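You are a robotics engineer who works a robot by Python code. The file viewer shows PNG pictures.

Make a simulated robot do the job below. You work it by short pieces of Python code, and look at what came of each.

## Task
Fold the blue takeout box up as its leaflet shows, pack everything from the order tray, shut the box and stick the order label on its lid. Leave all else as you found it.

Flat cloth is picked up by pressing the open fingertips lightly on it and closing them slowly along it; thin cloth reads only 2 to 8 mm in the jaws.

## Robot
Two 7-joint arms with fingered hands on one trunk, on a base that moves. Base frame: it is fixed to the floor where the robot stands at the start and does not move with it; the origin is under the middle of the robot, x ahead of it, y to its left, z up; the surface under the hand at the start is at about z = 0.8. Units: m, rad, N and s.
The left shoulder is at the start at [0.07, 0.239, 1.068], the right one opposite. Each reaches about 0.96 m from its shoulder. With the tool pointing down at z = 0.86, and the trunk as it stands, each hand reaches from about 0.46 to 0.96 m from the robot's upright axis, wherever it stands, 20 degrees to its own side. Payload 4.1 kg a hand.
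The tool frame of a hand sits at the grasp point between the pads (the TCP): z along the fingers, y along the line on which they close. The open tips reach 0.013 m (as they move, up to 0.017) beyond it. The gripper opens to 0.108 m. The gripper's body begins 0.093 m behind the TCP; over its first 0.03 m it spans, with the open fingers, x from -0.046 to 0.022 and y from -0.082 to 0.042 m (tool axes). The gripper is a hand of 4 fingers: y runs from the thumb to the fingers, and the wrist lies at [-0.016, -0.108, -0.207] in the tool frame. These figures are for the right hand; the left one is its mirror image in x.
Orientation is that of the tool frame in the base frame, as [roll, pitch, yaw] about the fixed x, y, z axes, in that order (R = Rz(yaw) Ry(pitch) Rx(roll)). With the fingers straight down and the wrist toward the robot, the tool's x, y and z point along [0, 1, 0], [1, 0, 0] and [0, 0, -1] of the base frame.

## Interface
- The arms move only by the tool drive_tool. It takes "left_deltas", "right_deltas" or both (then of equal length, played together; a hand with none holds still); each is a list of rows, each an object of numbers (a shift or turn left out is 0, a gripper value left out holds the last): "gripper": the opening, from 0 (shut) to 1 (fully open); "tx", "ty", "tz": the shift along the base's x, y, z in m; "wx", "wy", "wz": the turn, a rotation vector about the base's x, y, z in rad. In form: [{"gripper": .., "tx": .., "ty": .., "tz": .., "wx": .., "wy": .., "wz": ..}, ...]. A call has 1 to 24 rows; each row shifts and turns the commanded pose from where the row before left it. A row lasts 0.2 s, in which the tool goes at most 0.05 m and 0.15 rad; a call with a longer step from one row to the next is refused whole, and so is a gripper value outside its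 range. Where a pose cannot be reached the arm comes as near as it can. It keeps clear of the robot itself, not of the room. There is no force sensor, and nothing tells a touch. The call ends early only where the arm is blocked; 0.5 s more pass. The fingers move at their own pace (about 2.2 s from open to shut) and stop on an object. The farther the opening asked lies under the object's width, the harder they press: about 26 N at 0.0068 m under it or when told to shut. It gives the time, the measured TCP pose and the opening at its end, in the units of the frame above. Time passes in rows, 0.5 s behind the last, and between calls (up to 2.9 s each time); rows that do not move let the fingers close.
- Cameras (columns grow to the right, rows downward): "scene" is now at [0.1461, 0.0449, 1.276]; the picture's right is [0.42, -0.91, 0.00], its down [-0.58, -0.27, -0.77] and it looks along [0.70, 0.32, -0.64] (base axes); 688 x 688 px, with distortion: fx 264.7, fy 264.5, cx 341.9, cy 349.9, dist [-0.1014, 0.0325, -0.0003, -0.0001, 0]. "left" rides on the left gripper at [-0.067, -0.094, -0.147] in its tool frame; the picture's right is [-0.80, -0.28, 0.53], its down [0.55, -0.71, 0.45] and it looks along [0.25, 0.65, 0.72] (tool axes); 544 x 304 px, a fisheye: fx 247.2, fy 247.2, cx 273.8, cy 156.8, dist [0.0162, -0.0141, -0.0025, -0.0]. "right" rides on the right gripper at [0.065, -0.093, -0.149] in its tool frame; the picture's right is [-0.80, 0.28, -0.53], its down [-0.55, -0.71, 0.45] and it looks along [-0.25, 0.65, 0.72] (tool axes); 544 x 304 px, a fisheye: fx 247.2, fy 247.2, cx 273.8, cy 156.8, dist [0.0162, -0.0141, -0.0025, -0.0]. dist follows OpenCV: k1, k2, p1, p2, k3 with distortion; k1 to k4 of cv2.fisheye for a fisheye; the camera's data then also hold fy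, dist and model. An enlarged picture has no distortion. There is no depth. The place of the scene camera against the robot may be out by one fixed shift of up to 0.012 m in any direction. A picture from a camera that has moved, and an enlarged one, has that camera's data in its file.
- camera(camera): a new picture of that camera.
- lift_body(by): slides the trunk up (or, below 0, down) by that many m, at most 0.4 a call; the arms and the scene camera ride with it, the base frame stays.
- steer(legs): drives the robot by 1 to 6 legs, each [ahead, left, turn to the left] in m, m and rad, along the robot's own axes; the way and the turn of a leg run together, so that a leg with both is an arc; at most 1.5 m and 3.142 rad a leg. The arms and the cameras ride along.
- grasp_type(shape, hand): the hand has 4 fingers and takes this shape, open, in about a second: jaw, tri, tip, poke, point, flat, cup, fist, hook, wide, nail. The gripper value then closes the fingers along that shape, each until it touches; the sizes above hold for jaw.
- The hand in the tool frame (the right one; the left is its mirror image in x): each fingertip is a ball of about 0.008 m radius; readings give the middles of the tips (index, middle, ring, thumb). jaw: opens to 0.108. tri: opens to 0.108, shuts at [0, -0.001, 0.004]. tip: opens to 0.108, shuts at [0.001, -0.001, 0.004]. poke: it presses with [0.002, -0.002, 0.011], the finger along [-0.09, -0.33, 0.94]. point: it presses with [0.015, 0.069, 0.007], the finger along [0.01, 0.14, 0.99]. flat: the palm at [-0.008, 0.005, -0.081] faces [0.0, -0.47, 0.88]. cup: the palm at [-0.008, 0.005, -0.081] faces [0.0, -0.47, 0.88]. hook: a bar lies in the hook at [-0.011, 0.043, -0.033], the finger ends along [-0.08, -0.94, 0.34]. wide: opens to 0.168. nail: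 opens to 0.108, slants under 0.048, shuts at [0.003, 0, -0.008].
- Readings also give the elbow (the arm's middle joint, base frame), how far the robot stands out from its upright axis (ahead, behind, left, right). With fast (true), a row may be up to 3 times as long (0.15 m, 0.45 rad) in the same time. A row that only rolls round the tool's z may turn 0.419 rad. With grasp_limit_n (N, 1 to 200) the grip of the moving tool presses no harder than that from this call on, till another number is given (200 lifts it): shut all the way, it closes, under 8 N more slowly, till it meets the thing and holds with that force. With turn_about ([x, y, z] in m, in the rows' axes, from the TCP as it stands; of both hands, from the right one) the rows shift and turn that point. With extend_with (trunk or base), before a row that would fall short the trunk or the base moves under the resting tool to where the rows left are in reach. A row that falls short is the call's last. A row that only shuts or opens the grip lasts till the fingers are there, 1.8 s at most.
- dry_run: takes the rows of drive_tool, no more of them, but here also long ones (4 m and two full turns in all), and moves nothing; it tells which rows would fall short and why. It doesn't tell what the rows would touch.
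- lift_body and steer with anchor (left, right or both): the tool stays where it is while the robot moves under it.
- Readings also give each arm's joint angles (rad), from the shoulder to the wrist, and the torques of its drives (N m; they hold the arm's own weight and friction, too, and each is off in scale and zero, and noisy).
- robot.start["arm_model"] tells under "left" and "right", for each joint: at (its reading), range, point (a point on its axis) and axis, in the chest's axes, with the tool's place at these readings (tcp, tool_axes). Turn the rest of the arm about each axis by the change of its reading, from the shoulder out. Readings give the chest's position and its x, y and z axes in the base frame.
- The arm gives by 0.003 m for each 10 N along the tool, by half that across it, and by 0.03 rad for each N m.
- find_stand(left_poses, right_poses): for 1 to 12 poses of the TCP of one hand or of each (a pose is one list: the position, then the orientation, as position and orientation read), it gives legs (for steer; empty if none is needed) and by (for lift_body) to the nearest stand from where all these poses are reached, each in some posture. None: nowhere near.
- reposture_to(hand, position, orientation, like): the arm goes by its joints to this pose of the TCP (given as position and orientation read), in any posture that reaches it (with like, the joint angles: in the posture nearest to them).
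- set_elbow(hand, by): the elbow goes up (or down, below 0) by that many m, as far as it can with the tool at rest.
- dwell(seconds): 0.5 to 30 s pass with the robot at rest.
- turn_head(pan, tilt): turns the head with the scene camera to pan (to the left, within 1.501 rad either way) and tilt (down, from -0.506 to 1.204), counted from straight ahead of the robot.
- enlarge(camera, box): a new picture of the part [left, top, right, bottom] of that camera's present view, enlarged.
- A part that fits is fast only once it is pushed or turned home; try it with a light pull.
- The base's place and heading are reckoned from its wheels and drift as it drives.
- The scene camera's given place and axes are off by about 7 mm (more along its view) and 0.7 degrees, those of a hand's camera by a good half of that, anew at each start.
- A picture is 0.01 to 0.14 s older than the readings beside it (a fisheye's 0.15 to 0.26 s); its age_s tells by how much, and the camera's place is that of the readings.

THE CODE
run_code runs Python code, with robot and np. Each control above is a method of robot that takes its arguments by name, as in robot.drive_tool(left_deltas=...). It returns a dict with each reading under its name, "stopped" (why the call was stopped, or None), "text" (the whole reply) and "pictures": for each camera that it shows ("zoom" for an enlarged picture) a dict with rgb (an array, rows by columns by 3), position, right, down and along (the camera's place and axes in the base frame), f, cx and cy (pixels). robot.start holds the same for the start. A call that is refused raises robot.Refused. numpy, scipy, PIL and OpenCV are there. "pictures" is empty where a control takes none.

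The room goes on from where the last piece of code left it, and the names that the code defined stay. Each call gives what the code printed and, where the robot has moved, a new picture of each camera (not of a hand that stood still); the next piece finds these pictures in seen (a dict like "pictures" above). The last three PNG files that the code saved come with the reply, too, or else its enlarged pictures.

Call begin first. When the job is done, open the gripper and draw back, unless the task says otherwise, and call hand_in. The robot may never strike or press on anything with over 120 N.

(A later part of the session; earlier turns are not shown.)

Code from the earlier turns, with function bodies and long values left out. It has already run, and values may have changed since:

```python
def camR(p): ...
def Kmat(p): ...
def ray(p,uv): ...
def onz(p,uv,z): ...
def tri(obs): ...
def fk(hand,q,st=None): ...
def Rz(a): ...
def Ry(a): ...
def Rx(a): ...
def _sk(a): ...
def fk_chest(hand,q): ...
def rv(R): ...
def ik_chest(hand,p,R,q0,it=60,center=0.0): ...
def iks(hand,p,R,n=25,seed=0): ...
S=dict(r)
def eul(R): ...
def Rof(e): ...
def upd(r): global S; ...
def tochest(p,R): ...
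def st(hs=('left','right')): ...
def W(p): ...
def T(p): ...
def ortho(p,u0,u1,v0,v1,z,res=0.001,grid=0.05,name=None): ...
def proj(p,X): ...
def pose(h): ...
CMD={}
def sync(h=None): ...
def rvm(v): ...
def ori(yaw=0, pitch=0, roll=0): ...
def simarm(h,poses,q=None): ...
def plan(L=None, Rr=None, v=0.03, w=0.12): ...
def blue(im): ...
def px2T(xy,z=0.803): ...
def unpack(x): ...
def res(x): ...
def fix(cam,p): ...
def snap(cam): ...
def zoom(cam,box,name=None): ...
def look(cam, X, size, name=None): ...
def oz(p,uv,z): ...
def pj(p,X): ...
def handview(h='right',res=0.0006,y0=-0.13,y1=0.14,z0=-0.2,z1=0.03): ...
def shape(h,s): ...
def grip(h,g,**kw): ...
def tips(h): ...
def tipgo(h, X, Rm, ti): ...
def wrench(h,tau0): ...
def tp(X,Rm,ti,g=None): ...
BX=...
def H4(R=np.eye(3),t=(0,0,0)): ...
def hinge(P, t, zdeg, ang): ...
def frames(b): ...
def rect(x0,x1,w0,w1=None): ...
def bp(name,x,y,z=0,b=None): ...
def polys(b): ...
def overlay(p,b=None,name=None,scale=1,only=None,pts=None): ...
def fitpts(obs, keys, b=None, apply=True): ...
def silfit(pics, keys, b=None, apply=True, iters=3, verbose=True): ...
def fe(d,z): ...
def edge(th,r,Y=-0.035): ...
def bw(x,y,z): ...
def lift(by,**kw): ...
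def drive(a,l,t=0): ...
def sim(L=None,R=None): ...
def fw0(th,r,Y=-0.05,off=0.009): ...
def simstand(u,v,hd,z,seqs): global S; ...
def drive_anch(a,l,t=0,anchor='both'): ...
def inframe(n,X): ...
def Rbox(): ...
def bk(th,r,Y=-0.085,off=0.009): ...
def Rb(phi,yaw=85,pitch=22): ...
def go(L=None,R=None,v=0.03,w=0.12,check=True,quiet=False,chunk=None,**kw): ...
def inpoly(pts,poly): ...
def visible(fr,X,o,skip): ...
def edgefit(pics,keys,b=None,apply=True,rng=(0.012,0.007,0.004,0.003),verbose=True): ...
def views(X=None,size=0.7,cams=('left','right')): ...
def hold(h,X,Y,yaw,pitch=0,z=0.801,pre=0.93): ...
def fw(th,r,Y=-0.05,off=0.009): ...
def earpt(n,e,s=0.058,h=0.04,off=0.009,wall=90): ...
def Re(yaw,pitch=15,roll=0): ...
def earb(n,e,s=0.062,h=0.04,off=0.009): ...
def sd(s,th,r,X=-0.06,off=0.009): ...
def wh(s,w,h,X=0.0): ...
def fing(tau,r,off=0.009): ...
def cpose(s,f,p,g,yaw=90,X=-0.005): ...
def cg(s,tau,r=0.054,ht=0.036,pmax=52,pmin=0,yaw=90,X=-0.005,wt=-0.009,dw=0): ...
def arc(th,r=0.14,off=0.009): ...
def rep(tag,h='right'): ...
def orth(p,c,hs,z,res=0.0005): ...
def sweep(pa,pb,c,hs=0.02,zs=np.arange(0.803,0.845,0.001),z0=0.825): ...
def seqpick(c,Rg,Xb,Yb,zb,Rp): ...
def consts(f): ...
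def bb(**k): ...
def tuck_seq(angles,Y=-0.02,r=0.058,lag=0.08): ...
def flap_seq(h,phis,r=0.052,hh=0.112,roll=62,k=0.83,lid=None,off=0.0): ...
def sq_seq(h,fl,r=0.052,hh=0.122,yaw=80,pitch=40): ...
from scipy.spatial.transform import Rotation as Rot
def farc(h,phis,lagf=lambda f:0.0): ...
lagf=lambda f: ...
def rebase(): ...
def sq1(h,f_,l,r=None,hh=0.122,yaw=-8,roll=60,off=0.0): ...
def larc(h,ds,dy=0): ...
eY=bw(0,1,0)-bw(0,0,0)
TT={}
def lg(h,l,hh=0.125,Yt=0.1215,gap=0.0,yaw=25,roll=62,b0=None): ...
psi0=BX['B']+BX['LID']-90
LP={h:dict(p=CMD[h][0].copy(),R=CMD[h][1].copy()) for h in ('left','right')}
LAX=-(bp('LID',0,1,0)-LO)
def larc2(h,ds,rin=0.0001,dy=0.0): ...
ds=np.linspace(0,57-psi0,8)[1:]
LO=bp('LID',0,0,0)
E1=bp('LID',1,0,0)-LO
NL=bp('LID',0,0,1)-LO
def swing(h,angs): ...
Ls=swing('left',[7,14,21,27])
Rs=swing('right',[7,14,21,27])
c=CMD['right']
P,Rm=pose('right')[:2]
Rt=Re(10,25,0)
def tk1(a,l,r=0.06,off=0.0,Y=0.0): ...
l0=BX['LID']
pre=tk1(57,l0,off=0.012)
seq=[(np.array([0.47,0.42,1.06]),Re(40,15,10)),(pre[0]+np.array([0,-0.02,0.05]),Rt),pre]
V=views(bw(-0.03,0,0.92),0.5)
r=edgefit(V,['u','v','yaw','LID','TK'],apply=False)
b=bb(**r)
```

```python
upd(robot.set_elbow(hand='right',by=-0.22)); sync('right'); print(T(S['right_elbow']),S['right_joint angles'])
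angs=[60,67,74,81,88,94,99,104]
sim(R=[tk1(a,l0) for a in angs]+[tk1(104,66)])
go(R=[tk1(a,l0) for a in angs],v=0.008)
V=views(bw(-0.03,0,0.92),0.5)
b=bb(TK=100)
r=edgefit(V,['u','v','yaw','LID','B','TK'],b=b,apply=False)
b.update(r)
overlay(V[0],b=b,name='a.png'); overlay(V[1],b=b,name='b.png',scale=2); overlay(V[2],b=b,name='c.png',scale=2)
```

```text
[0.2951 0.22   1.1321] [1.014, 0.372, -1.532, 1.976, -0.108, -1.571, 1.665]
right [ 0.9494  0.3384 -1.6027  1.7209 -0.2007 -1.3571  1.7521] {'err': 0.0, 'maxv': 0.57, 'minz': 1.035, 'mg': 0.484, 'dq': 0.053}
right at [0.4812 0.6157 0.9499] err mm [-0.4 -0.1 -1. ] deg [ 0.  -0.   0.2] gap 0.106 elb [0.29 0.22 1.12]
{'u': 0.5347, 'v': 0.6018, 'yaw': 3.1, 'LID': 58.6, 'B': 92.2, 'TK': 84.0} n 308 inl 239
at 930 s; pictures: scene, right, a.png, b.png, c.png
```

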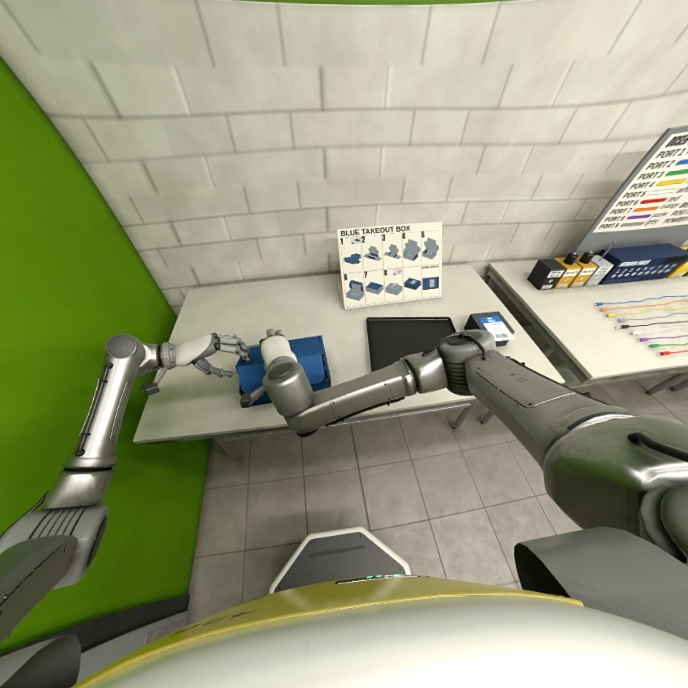

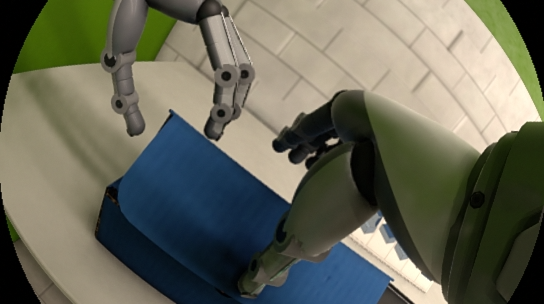

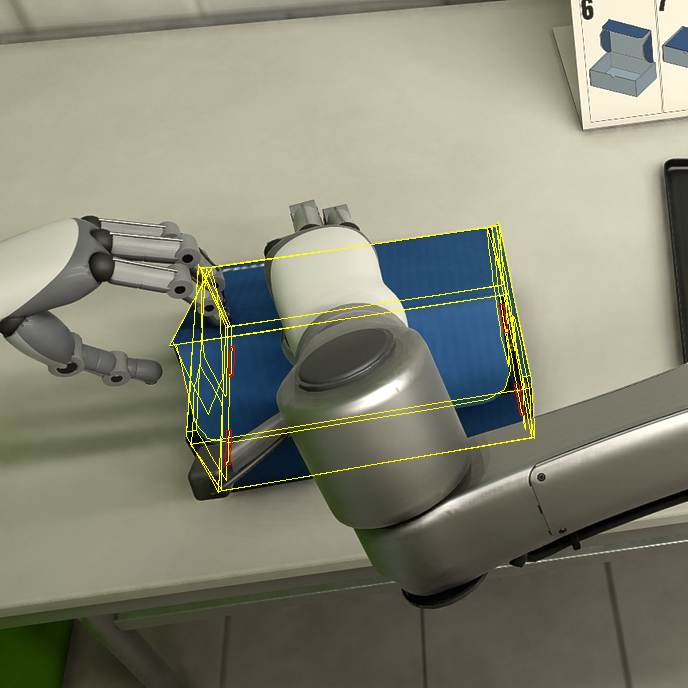

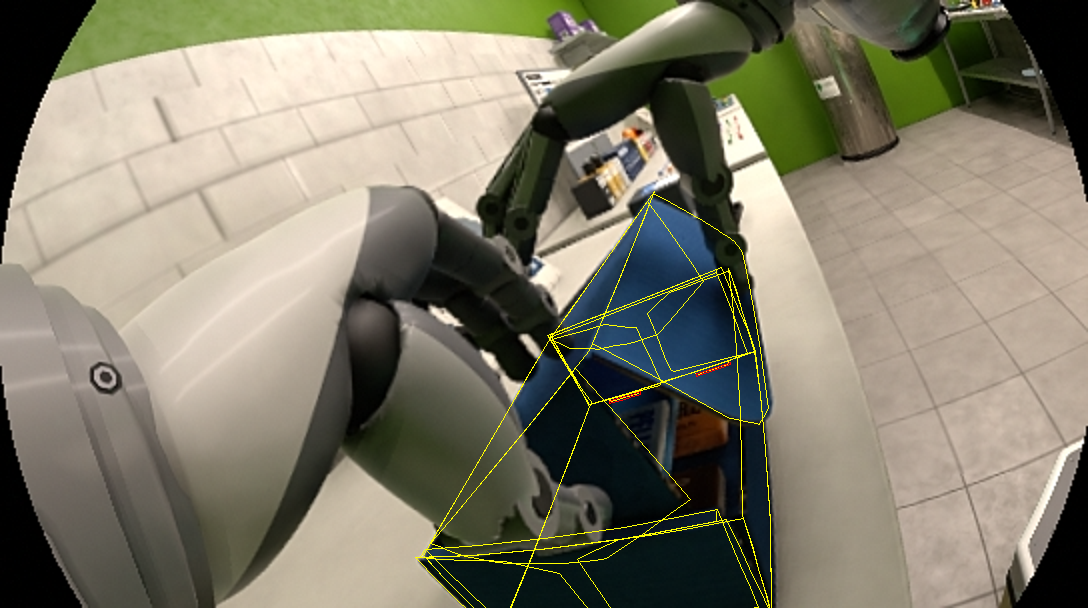

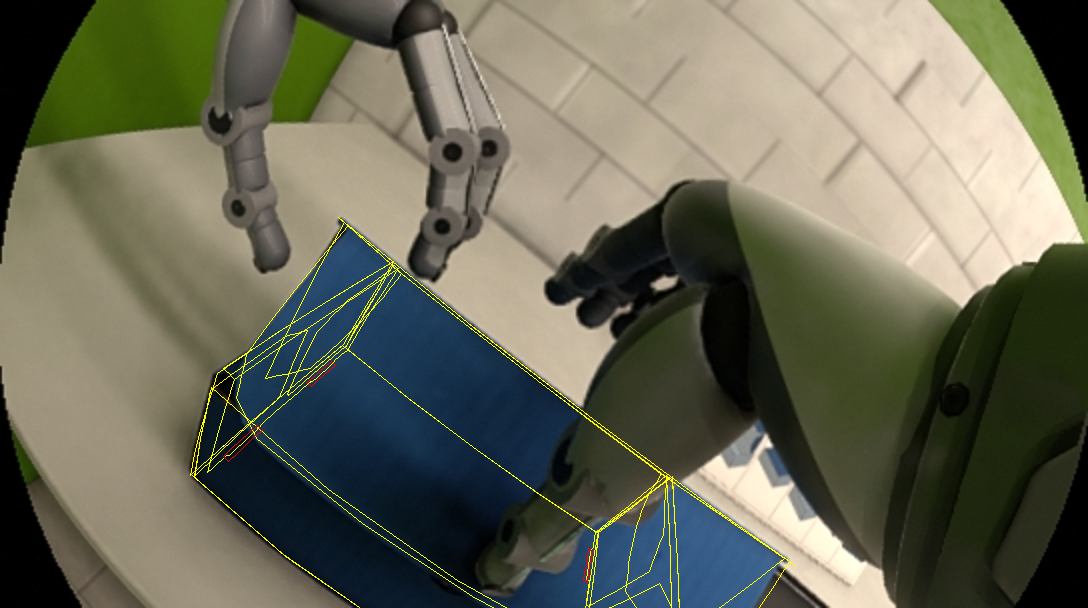

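```python
BX.update(r)
l0=BX['LID']
go(R=[tk1(a,l0) for a in (78,70,62,55)]+[tk1(52,l0,off=0.02)],v=0.012)
NL=bp('LID',0,0,1)-bp('LID',0,0,0)
c=CMD['left']
go(L=[(c[0]-0.025*NL,c[1])],v=0.008)
V=views(bw(-0.03,0,0.92),0.5)
b=bb(TK=58,LID=54)
r=edgefit(V,['u','v','yaw','LID','B','TK'],b=b,apply=False)
b.update(r)
overlay(V[0],b=b,name='a.png'); overlay(V[1],b=b,name='b.png',scale=2); overlay(V[2],b=b,name='c.png',scale=2)
```

```text
right at [0.4551 0.6118 0.9949] err mm [ 0.4 -2.2 -1.4] deg [ 0.2 -0.2  0.3] gap 0.1043 elb [0.29 0.22 1.13]
left at [0.5023 0.7177 0.9671] err mm [ 1.7 -2.   0.3] deg [-0.1 -0.   0.1] gap 0.0539 elb [0.12 0.94 1.03]
{'u': 0.5367, 'v': 0.6019, 'yaw': 3.1, 'LID': 54.9, 'B': 92.5, 'TK': 65.0} n 340 inl 206
at 934 s; pictures: scene, right, left, a.png, b.png, c.png
```

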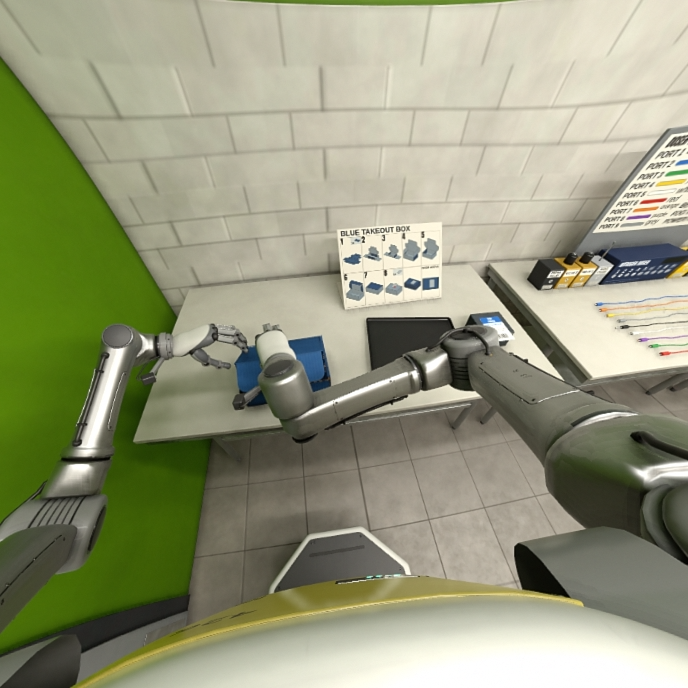

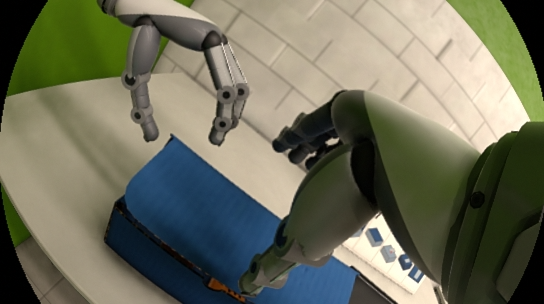

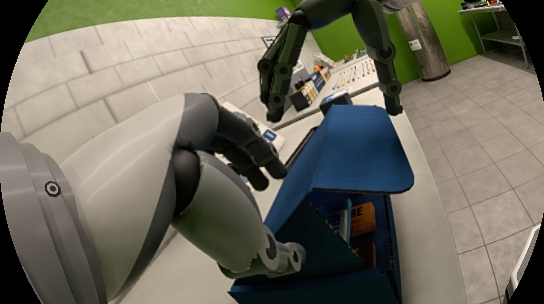

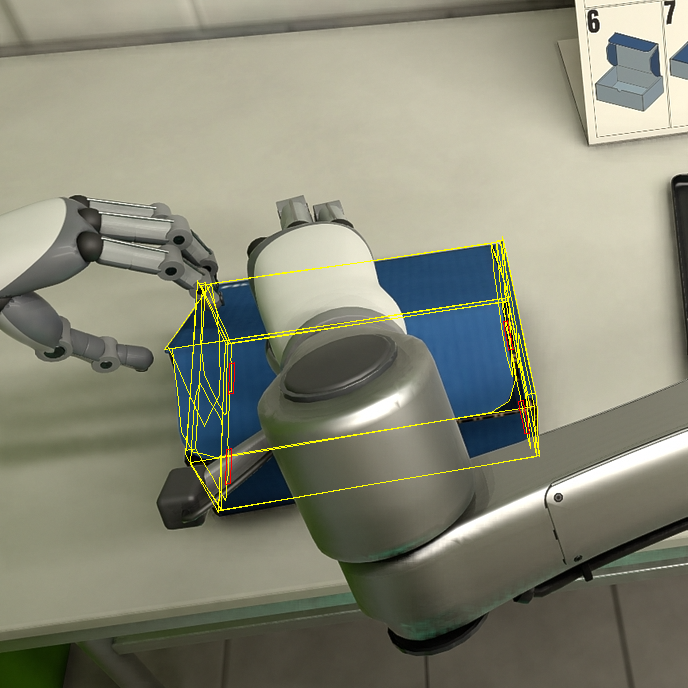

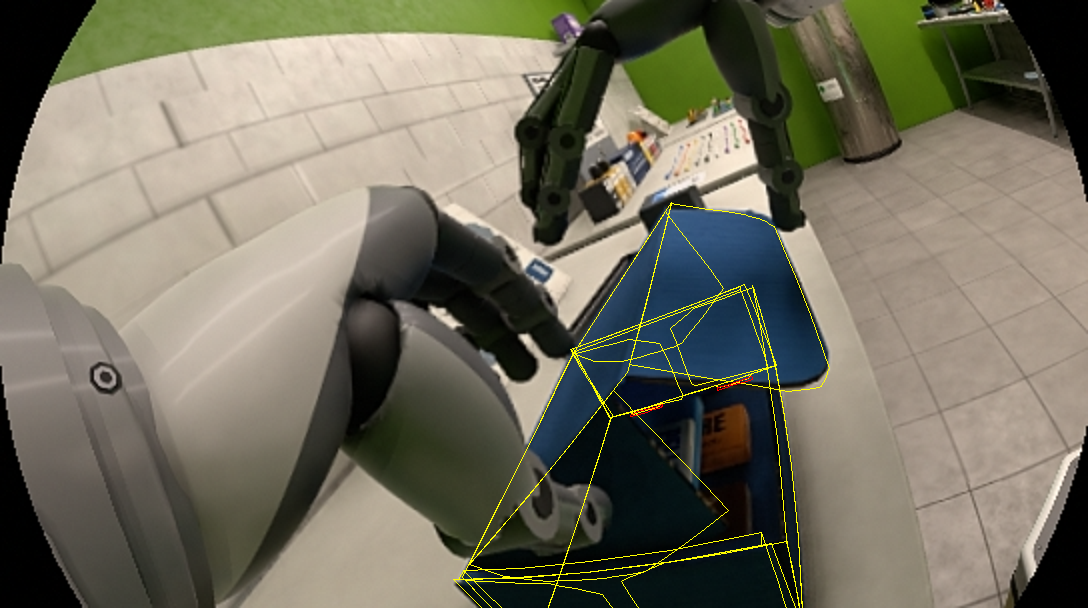

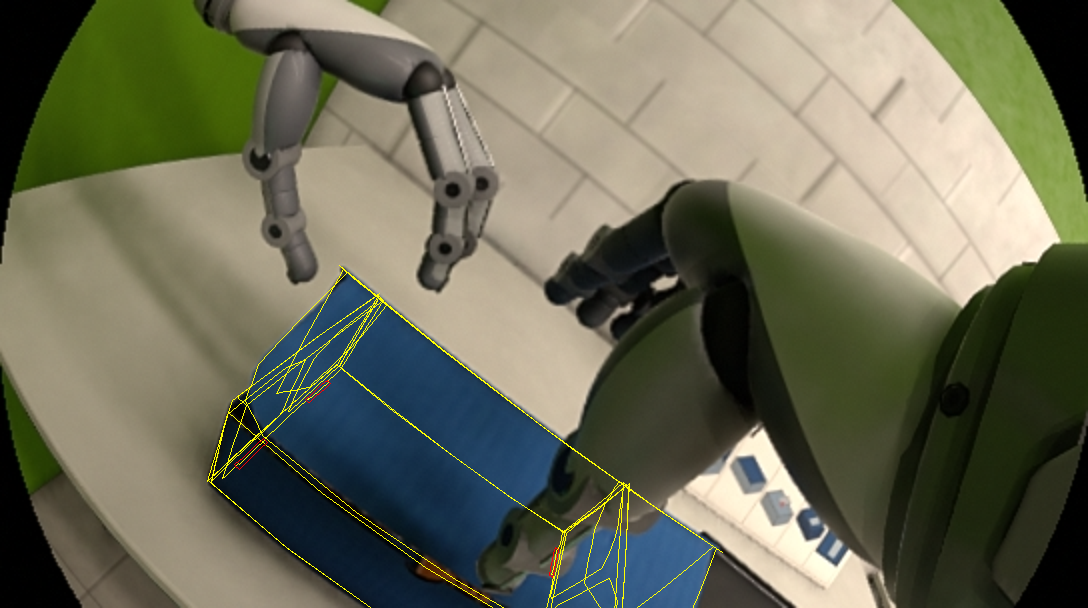

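```python
BX.update(r); BX['TK']=62
cl=CMD['left']; cr=CMD['right']
go(L=[(cl[0]+np.array([0,0.02,0.06]),cl[1],0.3)],R=[(cr[0]+np.array([0,0,0.05]),cr[1],0.6)],v=0.02)
drive(0.06,0,0)
upd(robot.dwell(seconds=0.5))
for h in ('left','right'):
    P,Rm=pose(h)[:2]; TT[h]=(tips(h)-P)@Rm; print(TT[h].round(4))
V=views(bw(-0.0,0,0.92),0.5)
r=edgefit(V,['u','v','yaw','LID','B','TK'],apply=False)
BX.update(r)
Rb_=Re(-82,15,0)
br=[tp(bw(0.10,0.06,0.99),Rb_,TT['left'][0]),tp(bw(0.105,0.005,0.93),Rb_,TT['left'][0]),tp(bw(0.105,0.005,0.868),Rb_,TT['left'][0])]
sim(L=br)
overlay(V[0],name='a.png'); overlay(V[1],name='b.png',scale=2); overlay(V[2],name='c.png',scale=2)
```

```text
left at [0.5023 0.7382 1.0273] err mm [ 1.7 -1.5  0.5] deg [-0.1 -0.1 -0. ] gap 0.0324 elb [0.13 0.96 1.05]
right at [0.4534 0.6148 1.0437] err mm [-1.3  0.7 -2.6] deg [ 0.1 -0.   0.2] gap 0.0636 elb [0.31 0.22 1.15]
base [-0.0597  0.5161] -0.17216812861901815
[[-0.0075  0.024   0.0035]
 [ 0.0099  0.0238  0.0041]
 [ 0.0269  0.0239  0.0011]
 [ 0.0015 -0.0234  0.003 ]]
[[ 0.0079  0.0397  0.0056]
 [-0.0097  0.0397  0.0044]
 [-0.0265  0.0409 -0.0001]
 [-0.0034 -0.0402  0.0026]]
{'u': 0.5358, 'v': 0.6024, 'yaw': 3.1, 'LID': 54.5, 'B': 92.9, 'TK': 63.3} n 322 inl 246
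left [ 0.6805  0.3904 -0.3634  1.1891  1.3781 -1.2349 -1.0986] {'err': 0.0, 'maxv': 0.953, 'minz': 1.003, 'mg': 0.608, 'dq': 0.082}
at 938 s; pictures: scene, right, left, a.png, b.png, c.png
```

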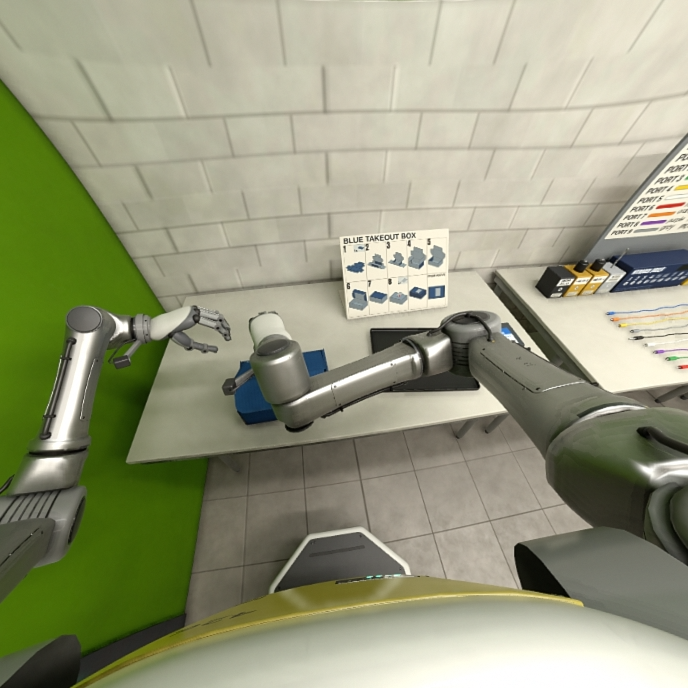

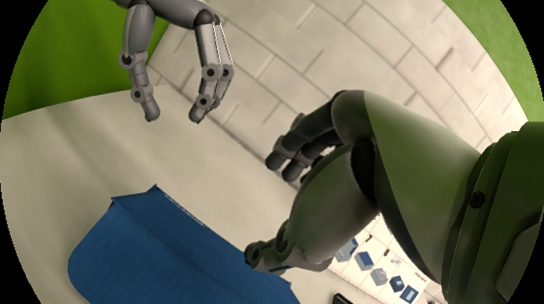

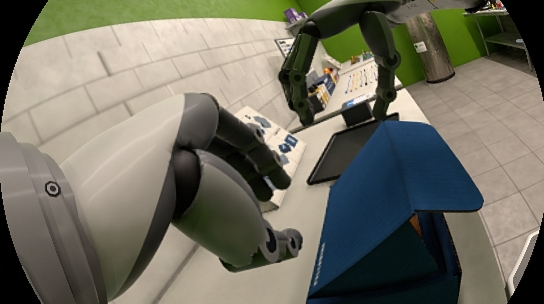

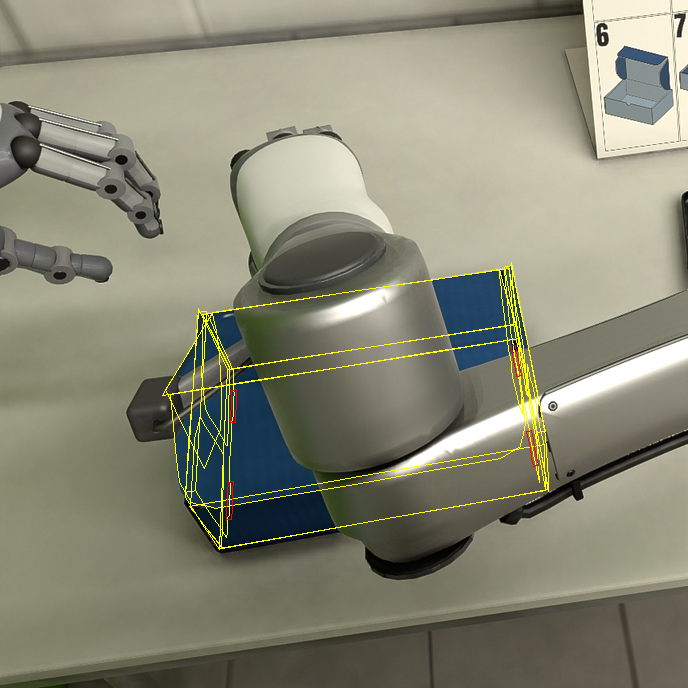

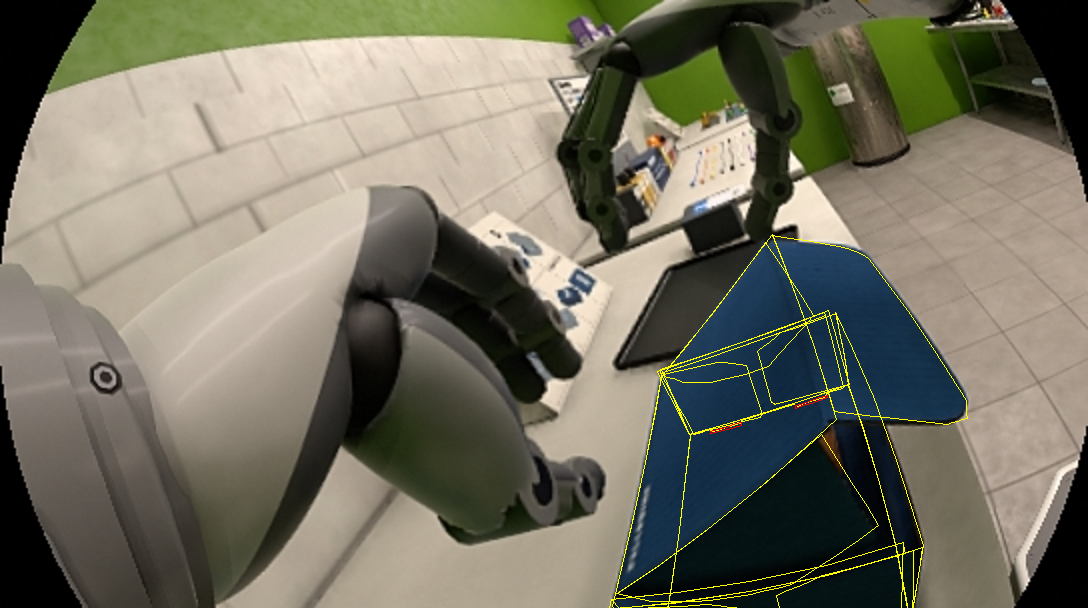

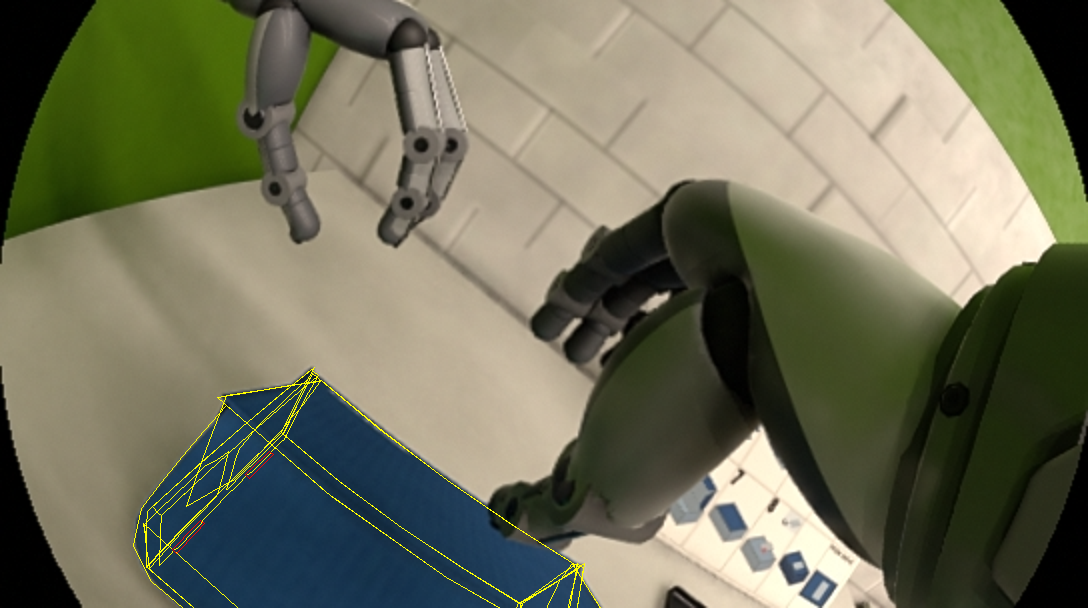

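```python
from scipy.optimize import brentq
def tk2(a,l,r=0.06,off=0.0,gap=0.0,Y=0.0,yaw=10):
    b=bb(TK=a,LID=l); X=bp('TK',r,Y,-0.009-off,b)
    o=bp('LID',0,0,0,b); n=bp('LID',0,0,1,b)-o
    def f_(pt):
        Rm=Re(yaw,pt,0); ix=X+(TT['right'][:2]-TT['right'][3])@Rm.T
        return -((ix-o)@n).max()-0.009-gap
    pt=brentq(f_,-20,70)
    return tp(X,Re(yaw,pt,0),TT['right'][3])
l0=BX['LID']
pre=tk2(60,l0,off=0.012,gap=0.012)
sim(R=[pre,tk2(63,l0),tk2(85,l0),tk2(104,l0),tk2(104,l0+9)])
go(R=[(pre[0]+np.array([0,0,0.03]),pre[1])],v=0.02)
go(L=br,v=0.02)
go(L=[tp(bw(0.0925,0.005,0.868),Rb_,TT['left'][0])],R=[pre],v=0.008)
print(inframe('B',tips('left')).round(4))
V=views(bw(-0.0,0,0.92),0.5)
r=edgefit(V,['u','v','yaw','LID','TK'],apply=False)
b=bb(**r)
overlay(V[0],b=b,name='a.png'); overlay(V[1],b=b,name='b.png',scale=2); overlay(V[2],b=b,name='c.png',scale=2)
```

```text
right [ 0.8587  0.3342 -1.7697  1.7715 -0.6004 -1.5385  1.8983] {'err': 0.0, 'maxv': 0.567, 'minz': 0.996, 'mg': 0.332, 'dq': 0.142}
right at [0.4448 0.6056 1.0129] err mm [-1.7 -1.6 -0. ] deg [-0.1 -0.2  0.3] gap 0.0637 elb [0.35 0.22 1.12]
left at [0.644  0.6374 0.8668] err mm [ 0.9 -0.7  1.6] deg [-0.2  0.1  0.1] gap 0.0324 elb [0.29 0.86 1.06]
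left at [0.632  0.6368 0.8662] err mm [ 1.4 -0.7  1. ] deg [-0.2  0.   0.2] gap 0.0324 elb [0.28 0.86 1.06]
right at [0.4447 0.606  0.9831] err mm [-1.8 -1.1  0.2] deg [-0.1 -0.   0.3] gap 0.0637 elb [0.34 0.22 1.11]
[[ 0.0675  0.0043 -0.0134]
 [ 0.066   0.0068 -0.0306]
 [ 0.0681  0.0099 -0.0474]
 [ 0.0555  0.0509 -0.0151]]
{'u': 0.5344, 'v': 0.6024, 'yaw': 3.2, 'LID': 54.1, 'TK': 67.5} n 279 inl 221
at 946 s; pictures: scene, right, left, a.png, b.png, c.png
```

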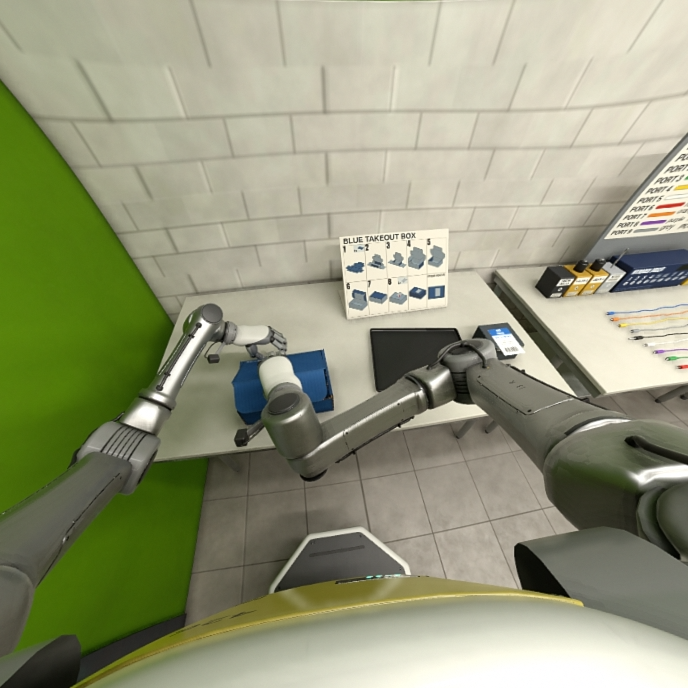

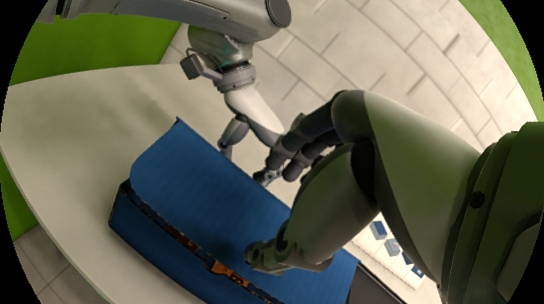

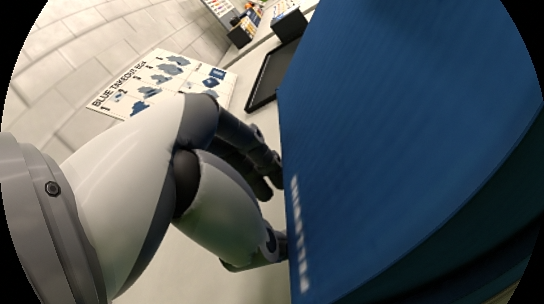

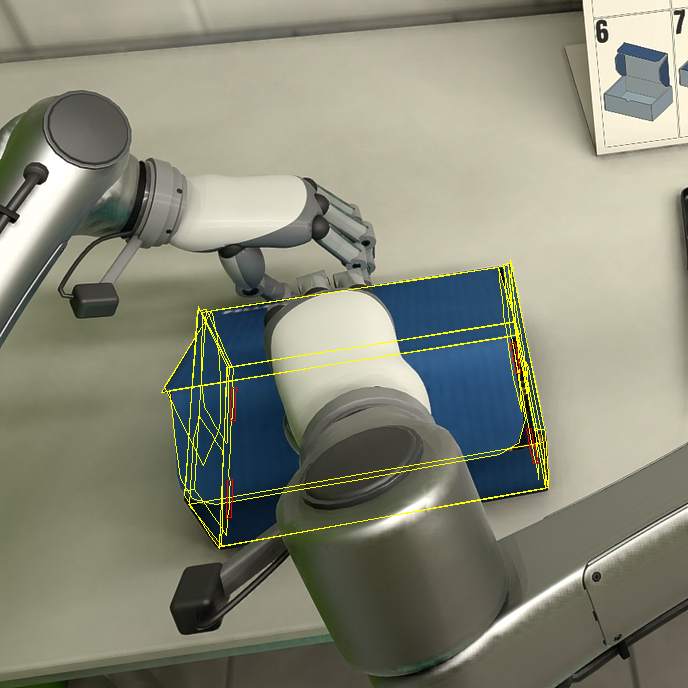

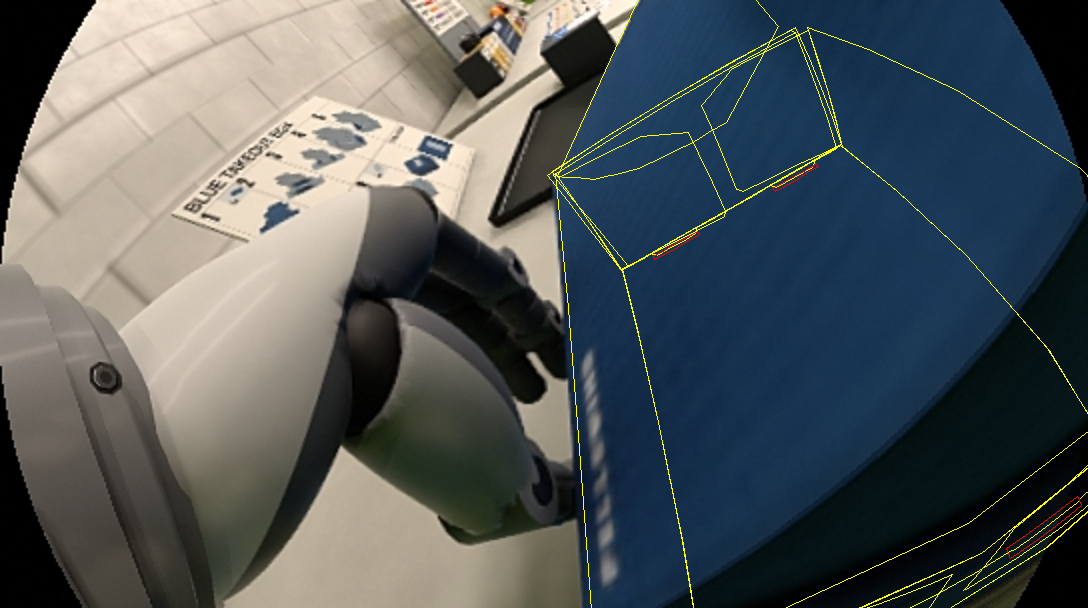

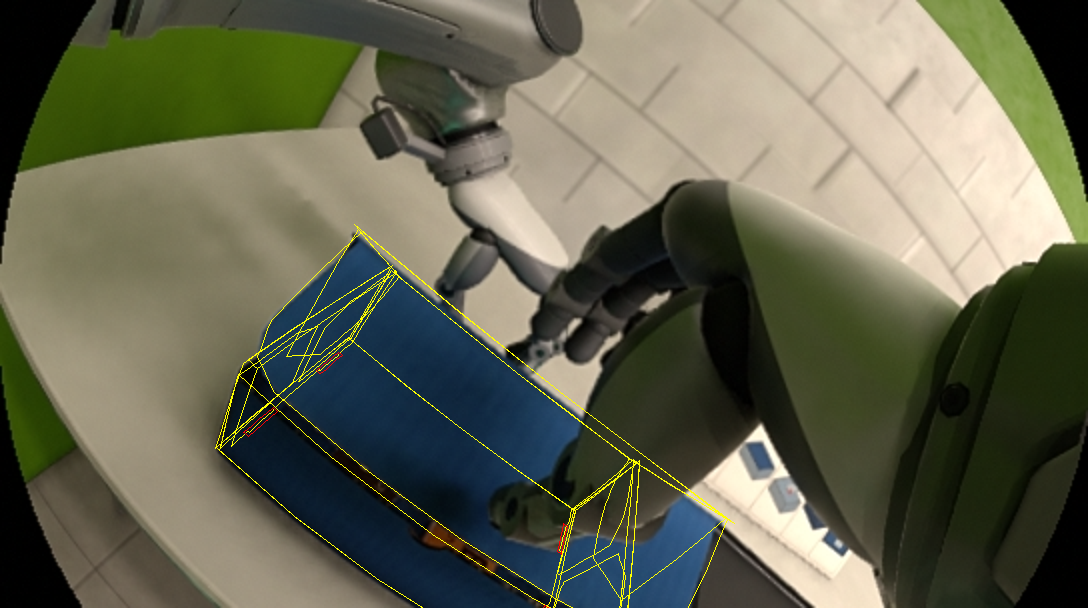

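```python
b=bb(B=91.5,LID=57.5,TK=62)
r=edgefit(V,['u','v','yaw','LID','TK'],b=b,apply=False); b.update(r); BX.update(b)
l0=BX['LID']
go(L=[(CMD['left'][0]-0.003*(bw(1,0,0)-bw(0,0,0)),Rb_)],v=0.005)
angs=[62,69,76,83,89,94,99,103]
go(R=[tk2(a,l0,gap=0.002) for a in angs],v=0.007,w=0.06)
V=views(bw(-0.0,0,0.92),0.5)
b=bb(TK=99)
r=edgefit(V,['u','v','yaw','LID','TK','F'],b=b,apply=False)
b.update(r)
overlay(V[0],b=b,name='a.png'); overlay(V[2],b=b,name='c.png',scale=2)
z=look('right',bw(-0.085,0.09,0.89),0.12,'b.png')
print(inframe('base',tips('right')).round(4),inframe('B',tips('left')).round(4))
```

```text
{'u': 0.5335, 'v': 0.6021, 'yaw': 3.1, 'LID': 56.0, 'TK': 63.6} n 281 inl 225
left at [0.6298 0.6367 0.8648] err mm [ 2.2 -0.6 -0.4] deg [-0.2  0.1  0.1] gap 0.0329 elb [0.27 0.86 1.05]
right at [0.4739 0.6062 0.9455] err mm [-1.7 -1.6 -0.2] deg [ 0.1  0.1 -0.1] gap 0.06 elb [0.33 0.21 1.09]
{'u': 0.5326, 'v': 0.6016, 'yaw': 3.6, 'LID': 59.3, 'TK': 95.0, 'F': 85.0} n 303 inl 221
[[-0.0281  0.0215  0.1623]
 [-0.0256  0.0031  0.1631]
 [-0.0244 -0.0156  0.1651]
 [-0.0883 -0.0018  0.1192]] [[ 0.065   0.0039 -0.0094]
 [ 0.065   0.0067 -0.0288]
 [ 0.0675  0.0098 -0.0456]
 [ 0.054   0.0525 -0.0142]]
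at 950 s; pictures: scene, right, left, a.png, c.png, b.png
```

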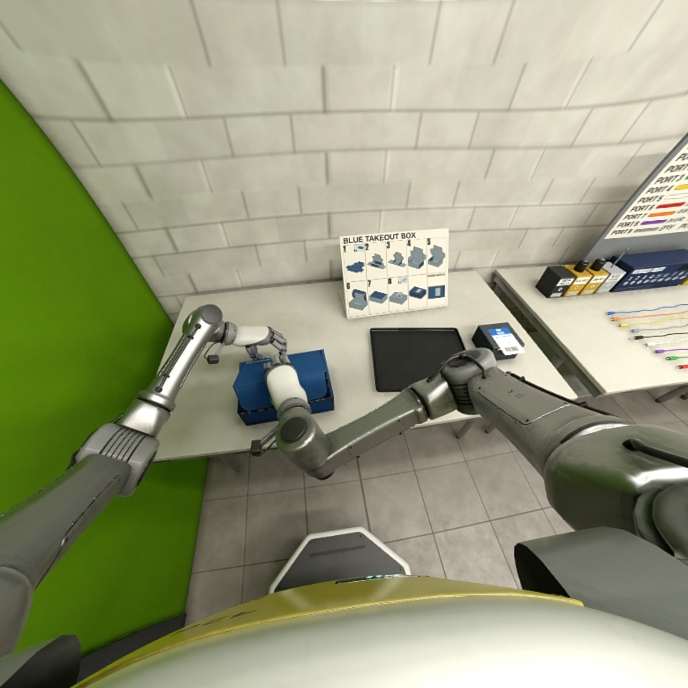

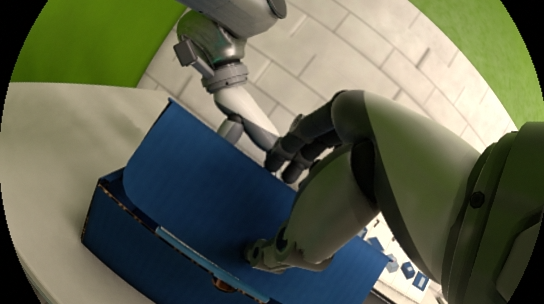

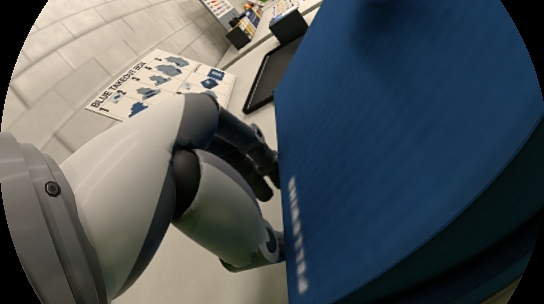

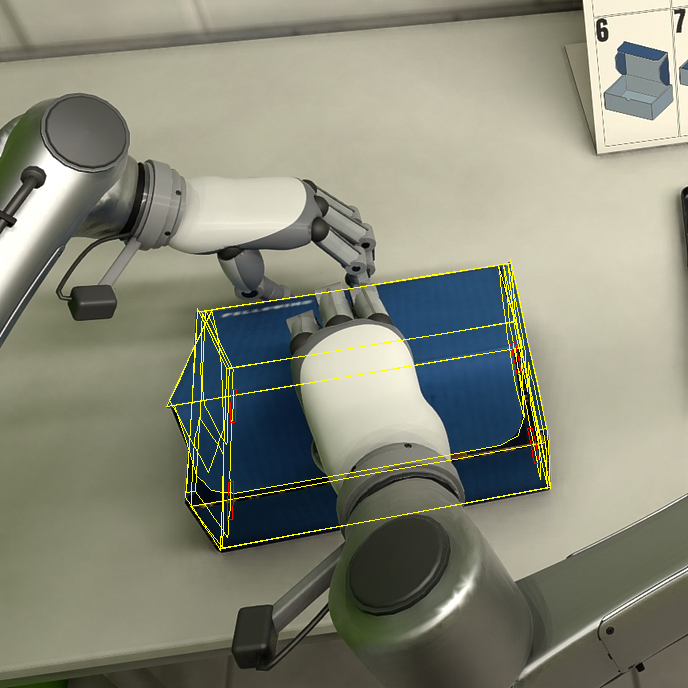

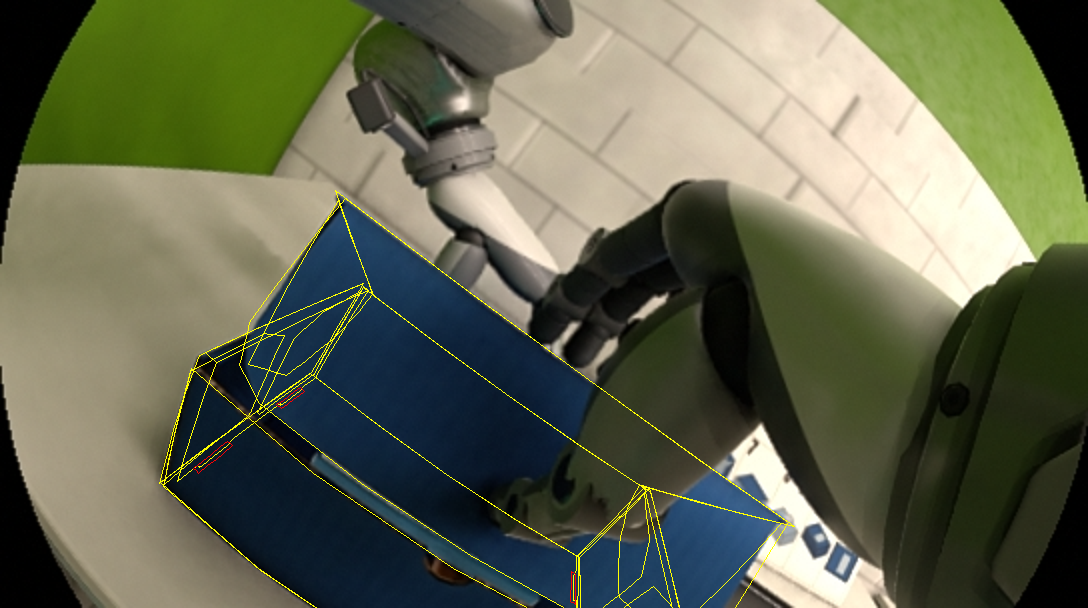

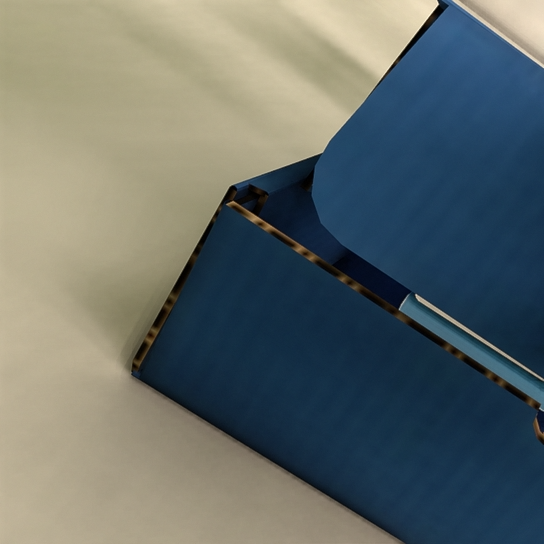

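```python
BX.update(r)
l0=BX['LID']
print(inframe('TK',tips('right')[3]).round(4),inframe('LID',tips('right')[:3]).round(4))
seq=[tk2(100,l0,r=0.053,off=-0.003,gap=0.001),tk2(103.5,l0,r=0.054,off=-0.003,gap=0.0)]
go(R=seq,v=0.004,w=0.05)
V=views(bw(-0.0,0,0.92),0.5)
b=bb(TK=102)
r=edgefit(V,['LID','TK'],b=b,apply=False); b.update(r)
print('tip',inframe('base',bp('TK',0.076,0,0,b)).round(4),'thumb',inframe('base',tips('right')[3]).round(4),inframe('base',bp('F',0.082,0,0,b)).round(4))
overlay(V[2],b=b,name='c.png',scale=2)
z=look('right',bw(-0.085,0.05,0.89),0.14,'b.png')
z=look('scene',bw(-0.085,-0.08,0.89),0.14,'a.png')
```

```text
[[ 0.0508 -0.0006 -0.0028]] [[ 0.1337  0.0222 -0.0161]
 [ 0.132   0.0038 -0.018 ]
 [ 0.1321 -0.015  -0.0203]]
right at [0.4796 0.607  0.9357] err mm [-1.9 -0.7  0.3] deg [0.1 0.2 0.1] gap 0.0657 elb [0.33 0.21 1.1 ]
{'LID': 61.0, 'TK': 96.6} n 300 inl 227
tip [[-0.0934 -0.      0.0891]] thumb [[-0.0872 -0.0014  0.1129]] [[-0.0911  0.      0.0817]]
at 951 s; pictures: scene, right, c.png, b.png, a.png
```

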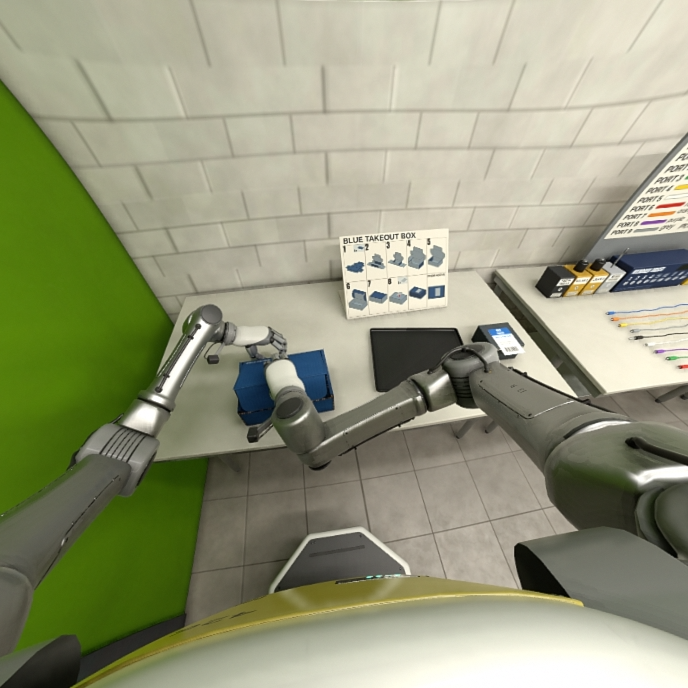

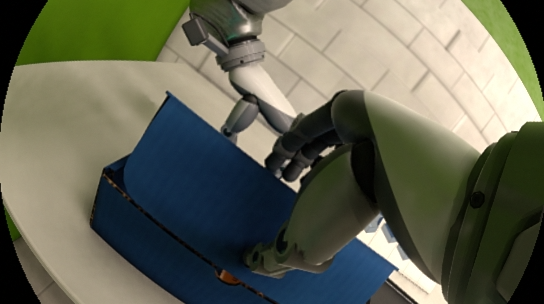

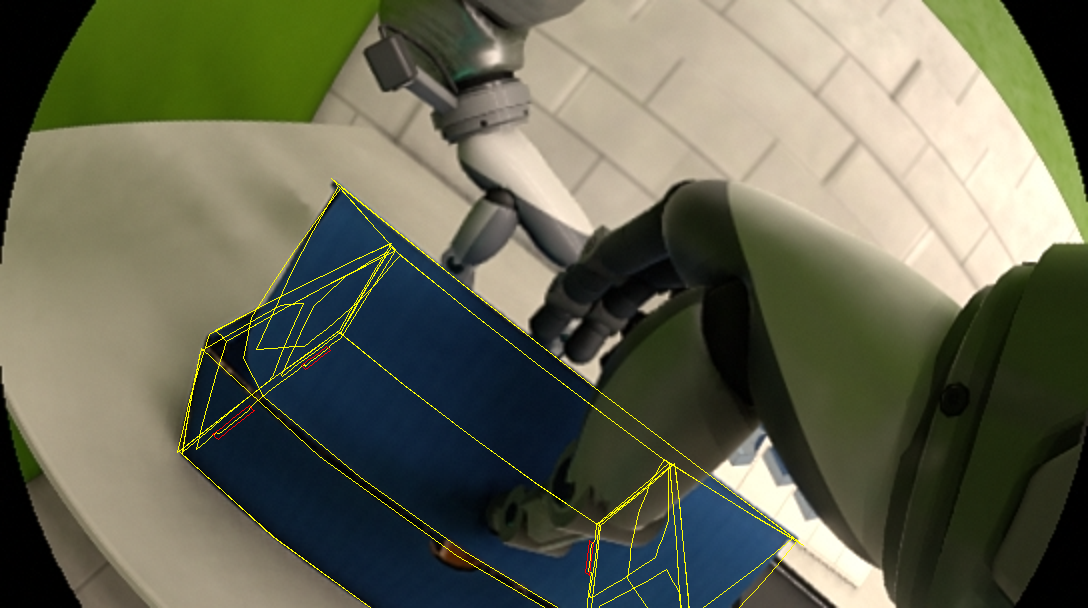

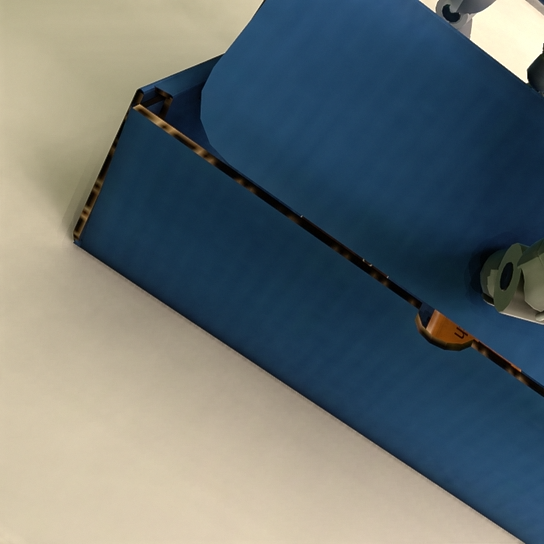

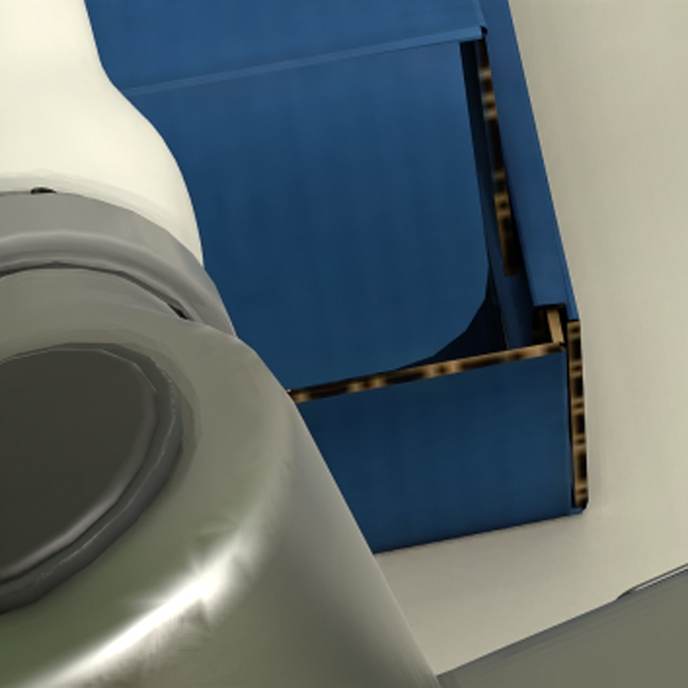

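```python
za=look('right',bw(-0.09,0.085,0.885),0.07,'a.png')
zb=look('scene',bw(-0.09,-0.09,0.885),0.08,'b.png')
zc=look('scene',bw(-0.09,0.09,0.885),0.08,'c.png')
for z in (za,zb,zc): print(inframe('base',T(z['position'])).round(3))
```

```text
[[-0.213  0.044  0.225]]
[[-0.449 -0.077  0.698]]
[[-0.449 -0.077  0.698]]
at 951 s; pictures: a.png, b.png, c.png
```

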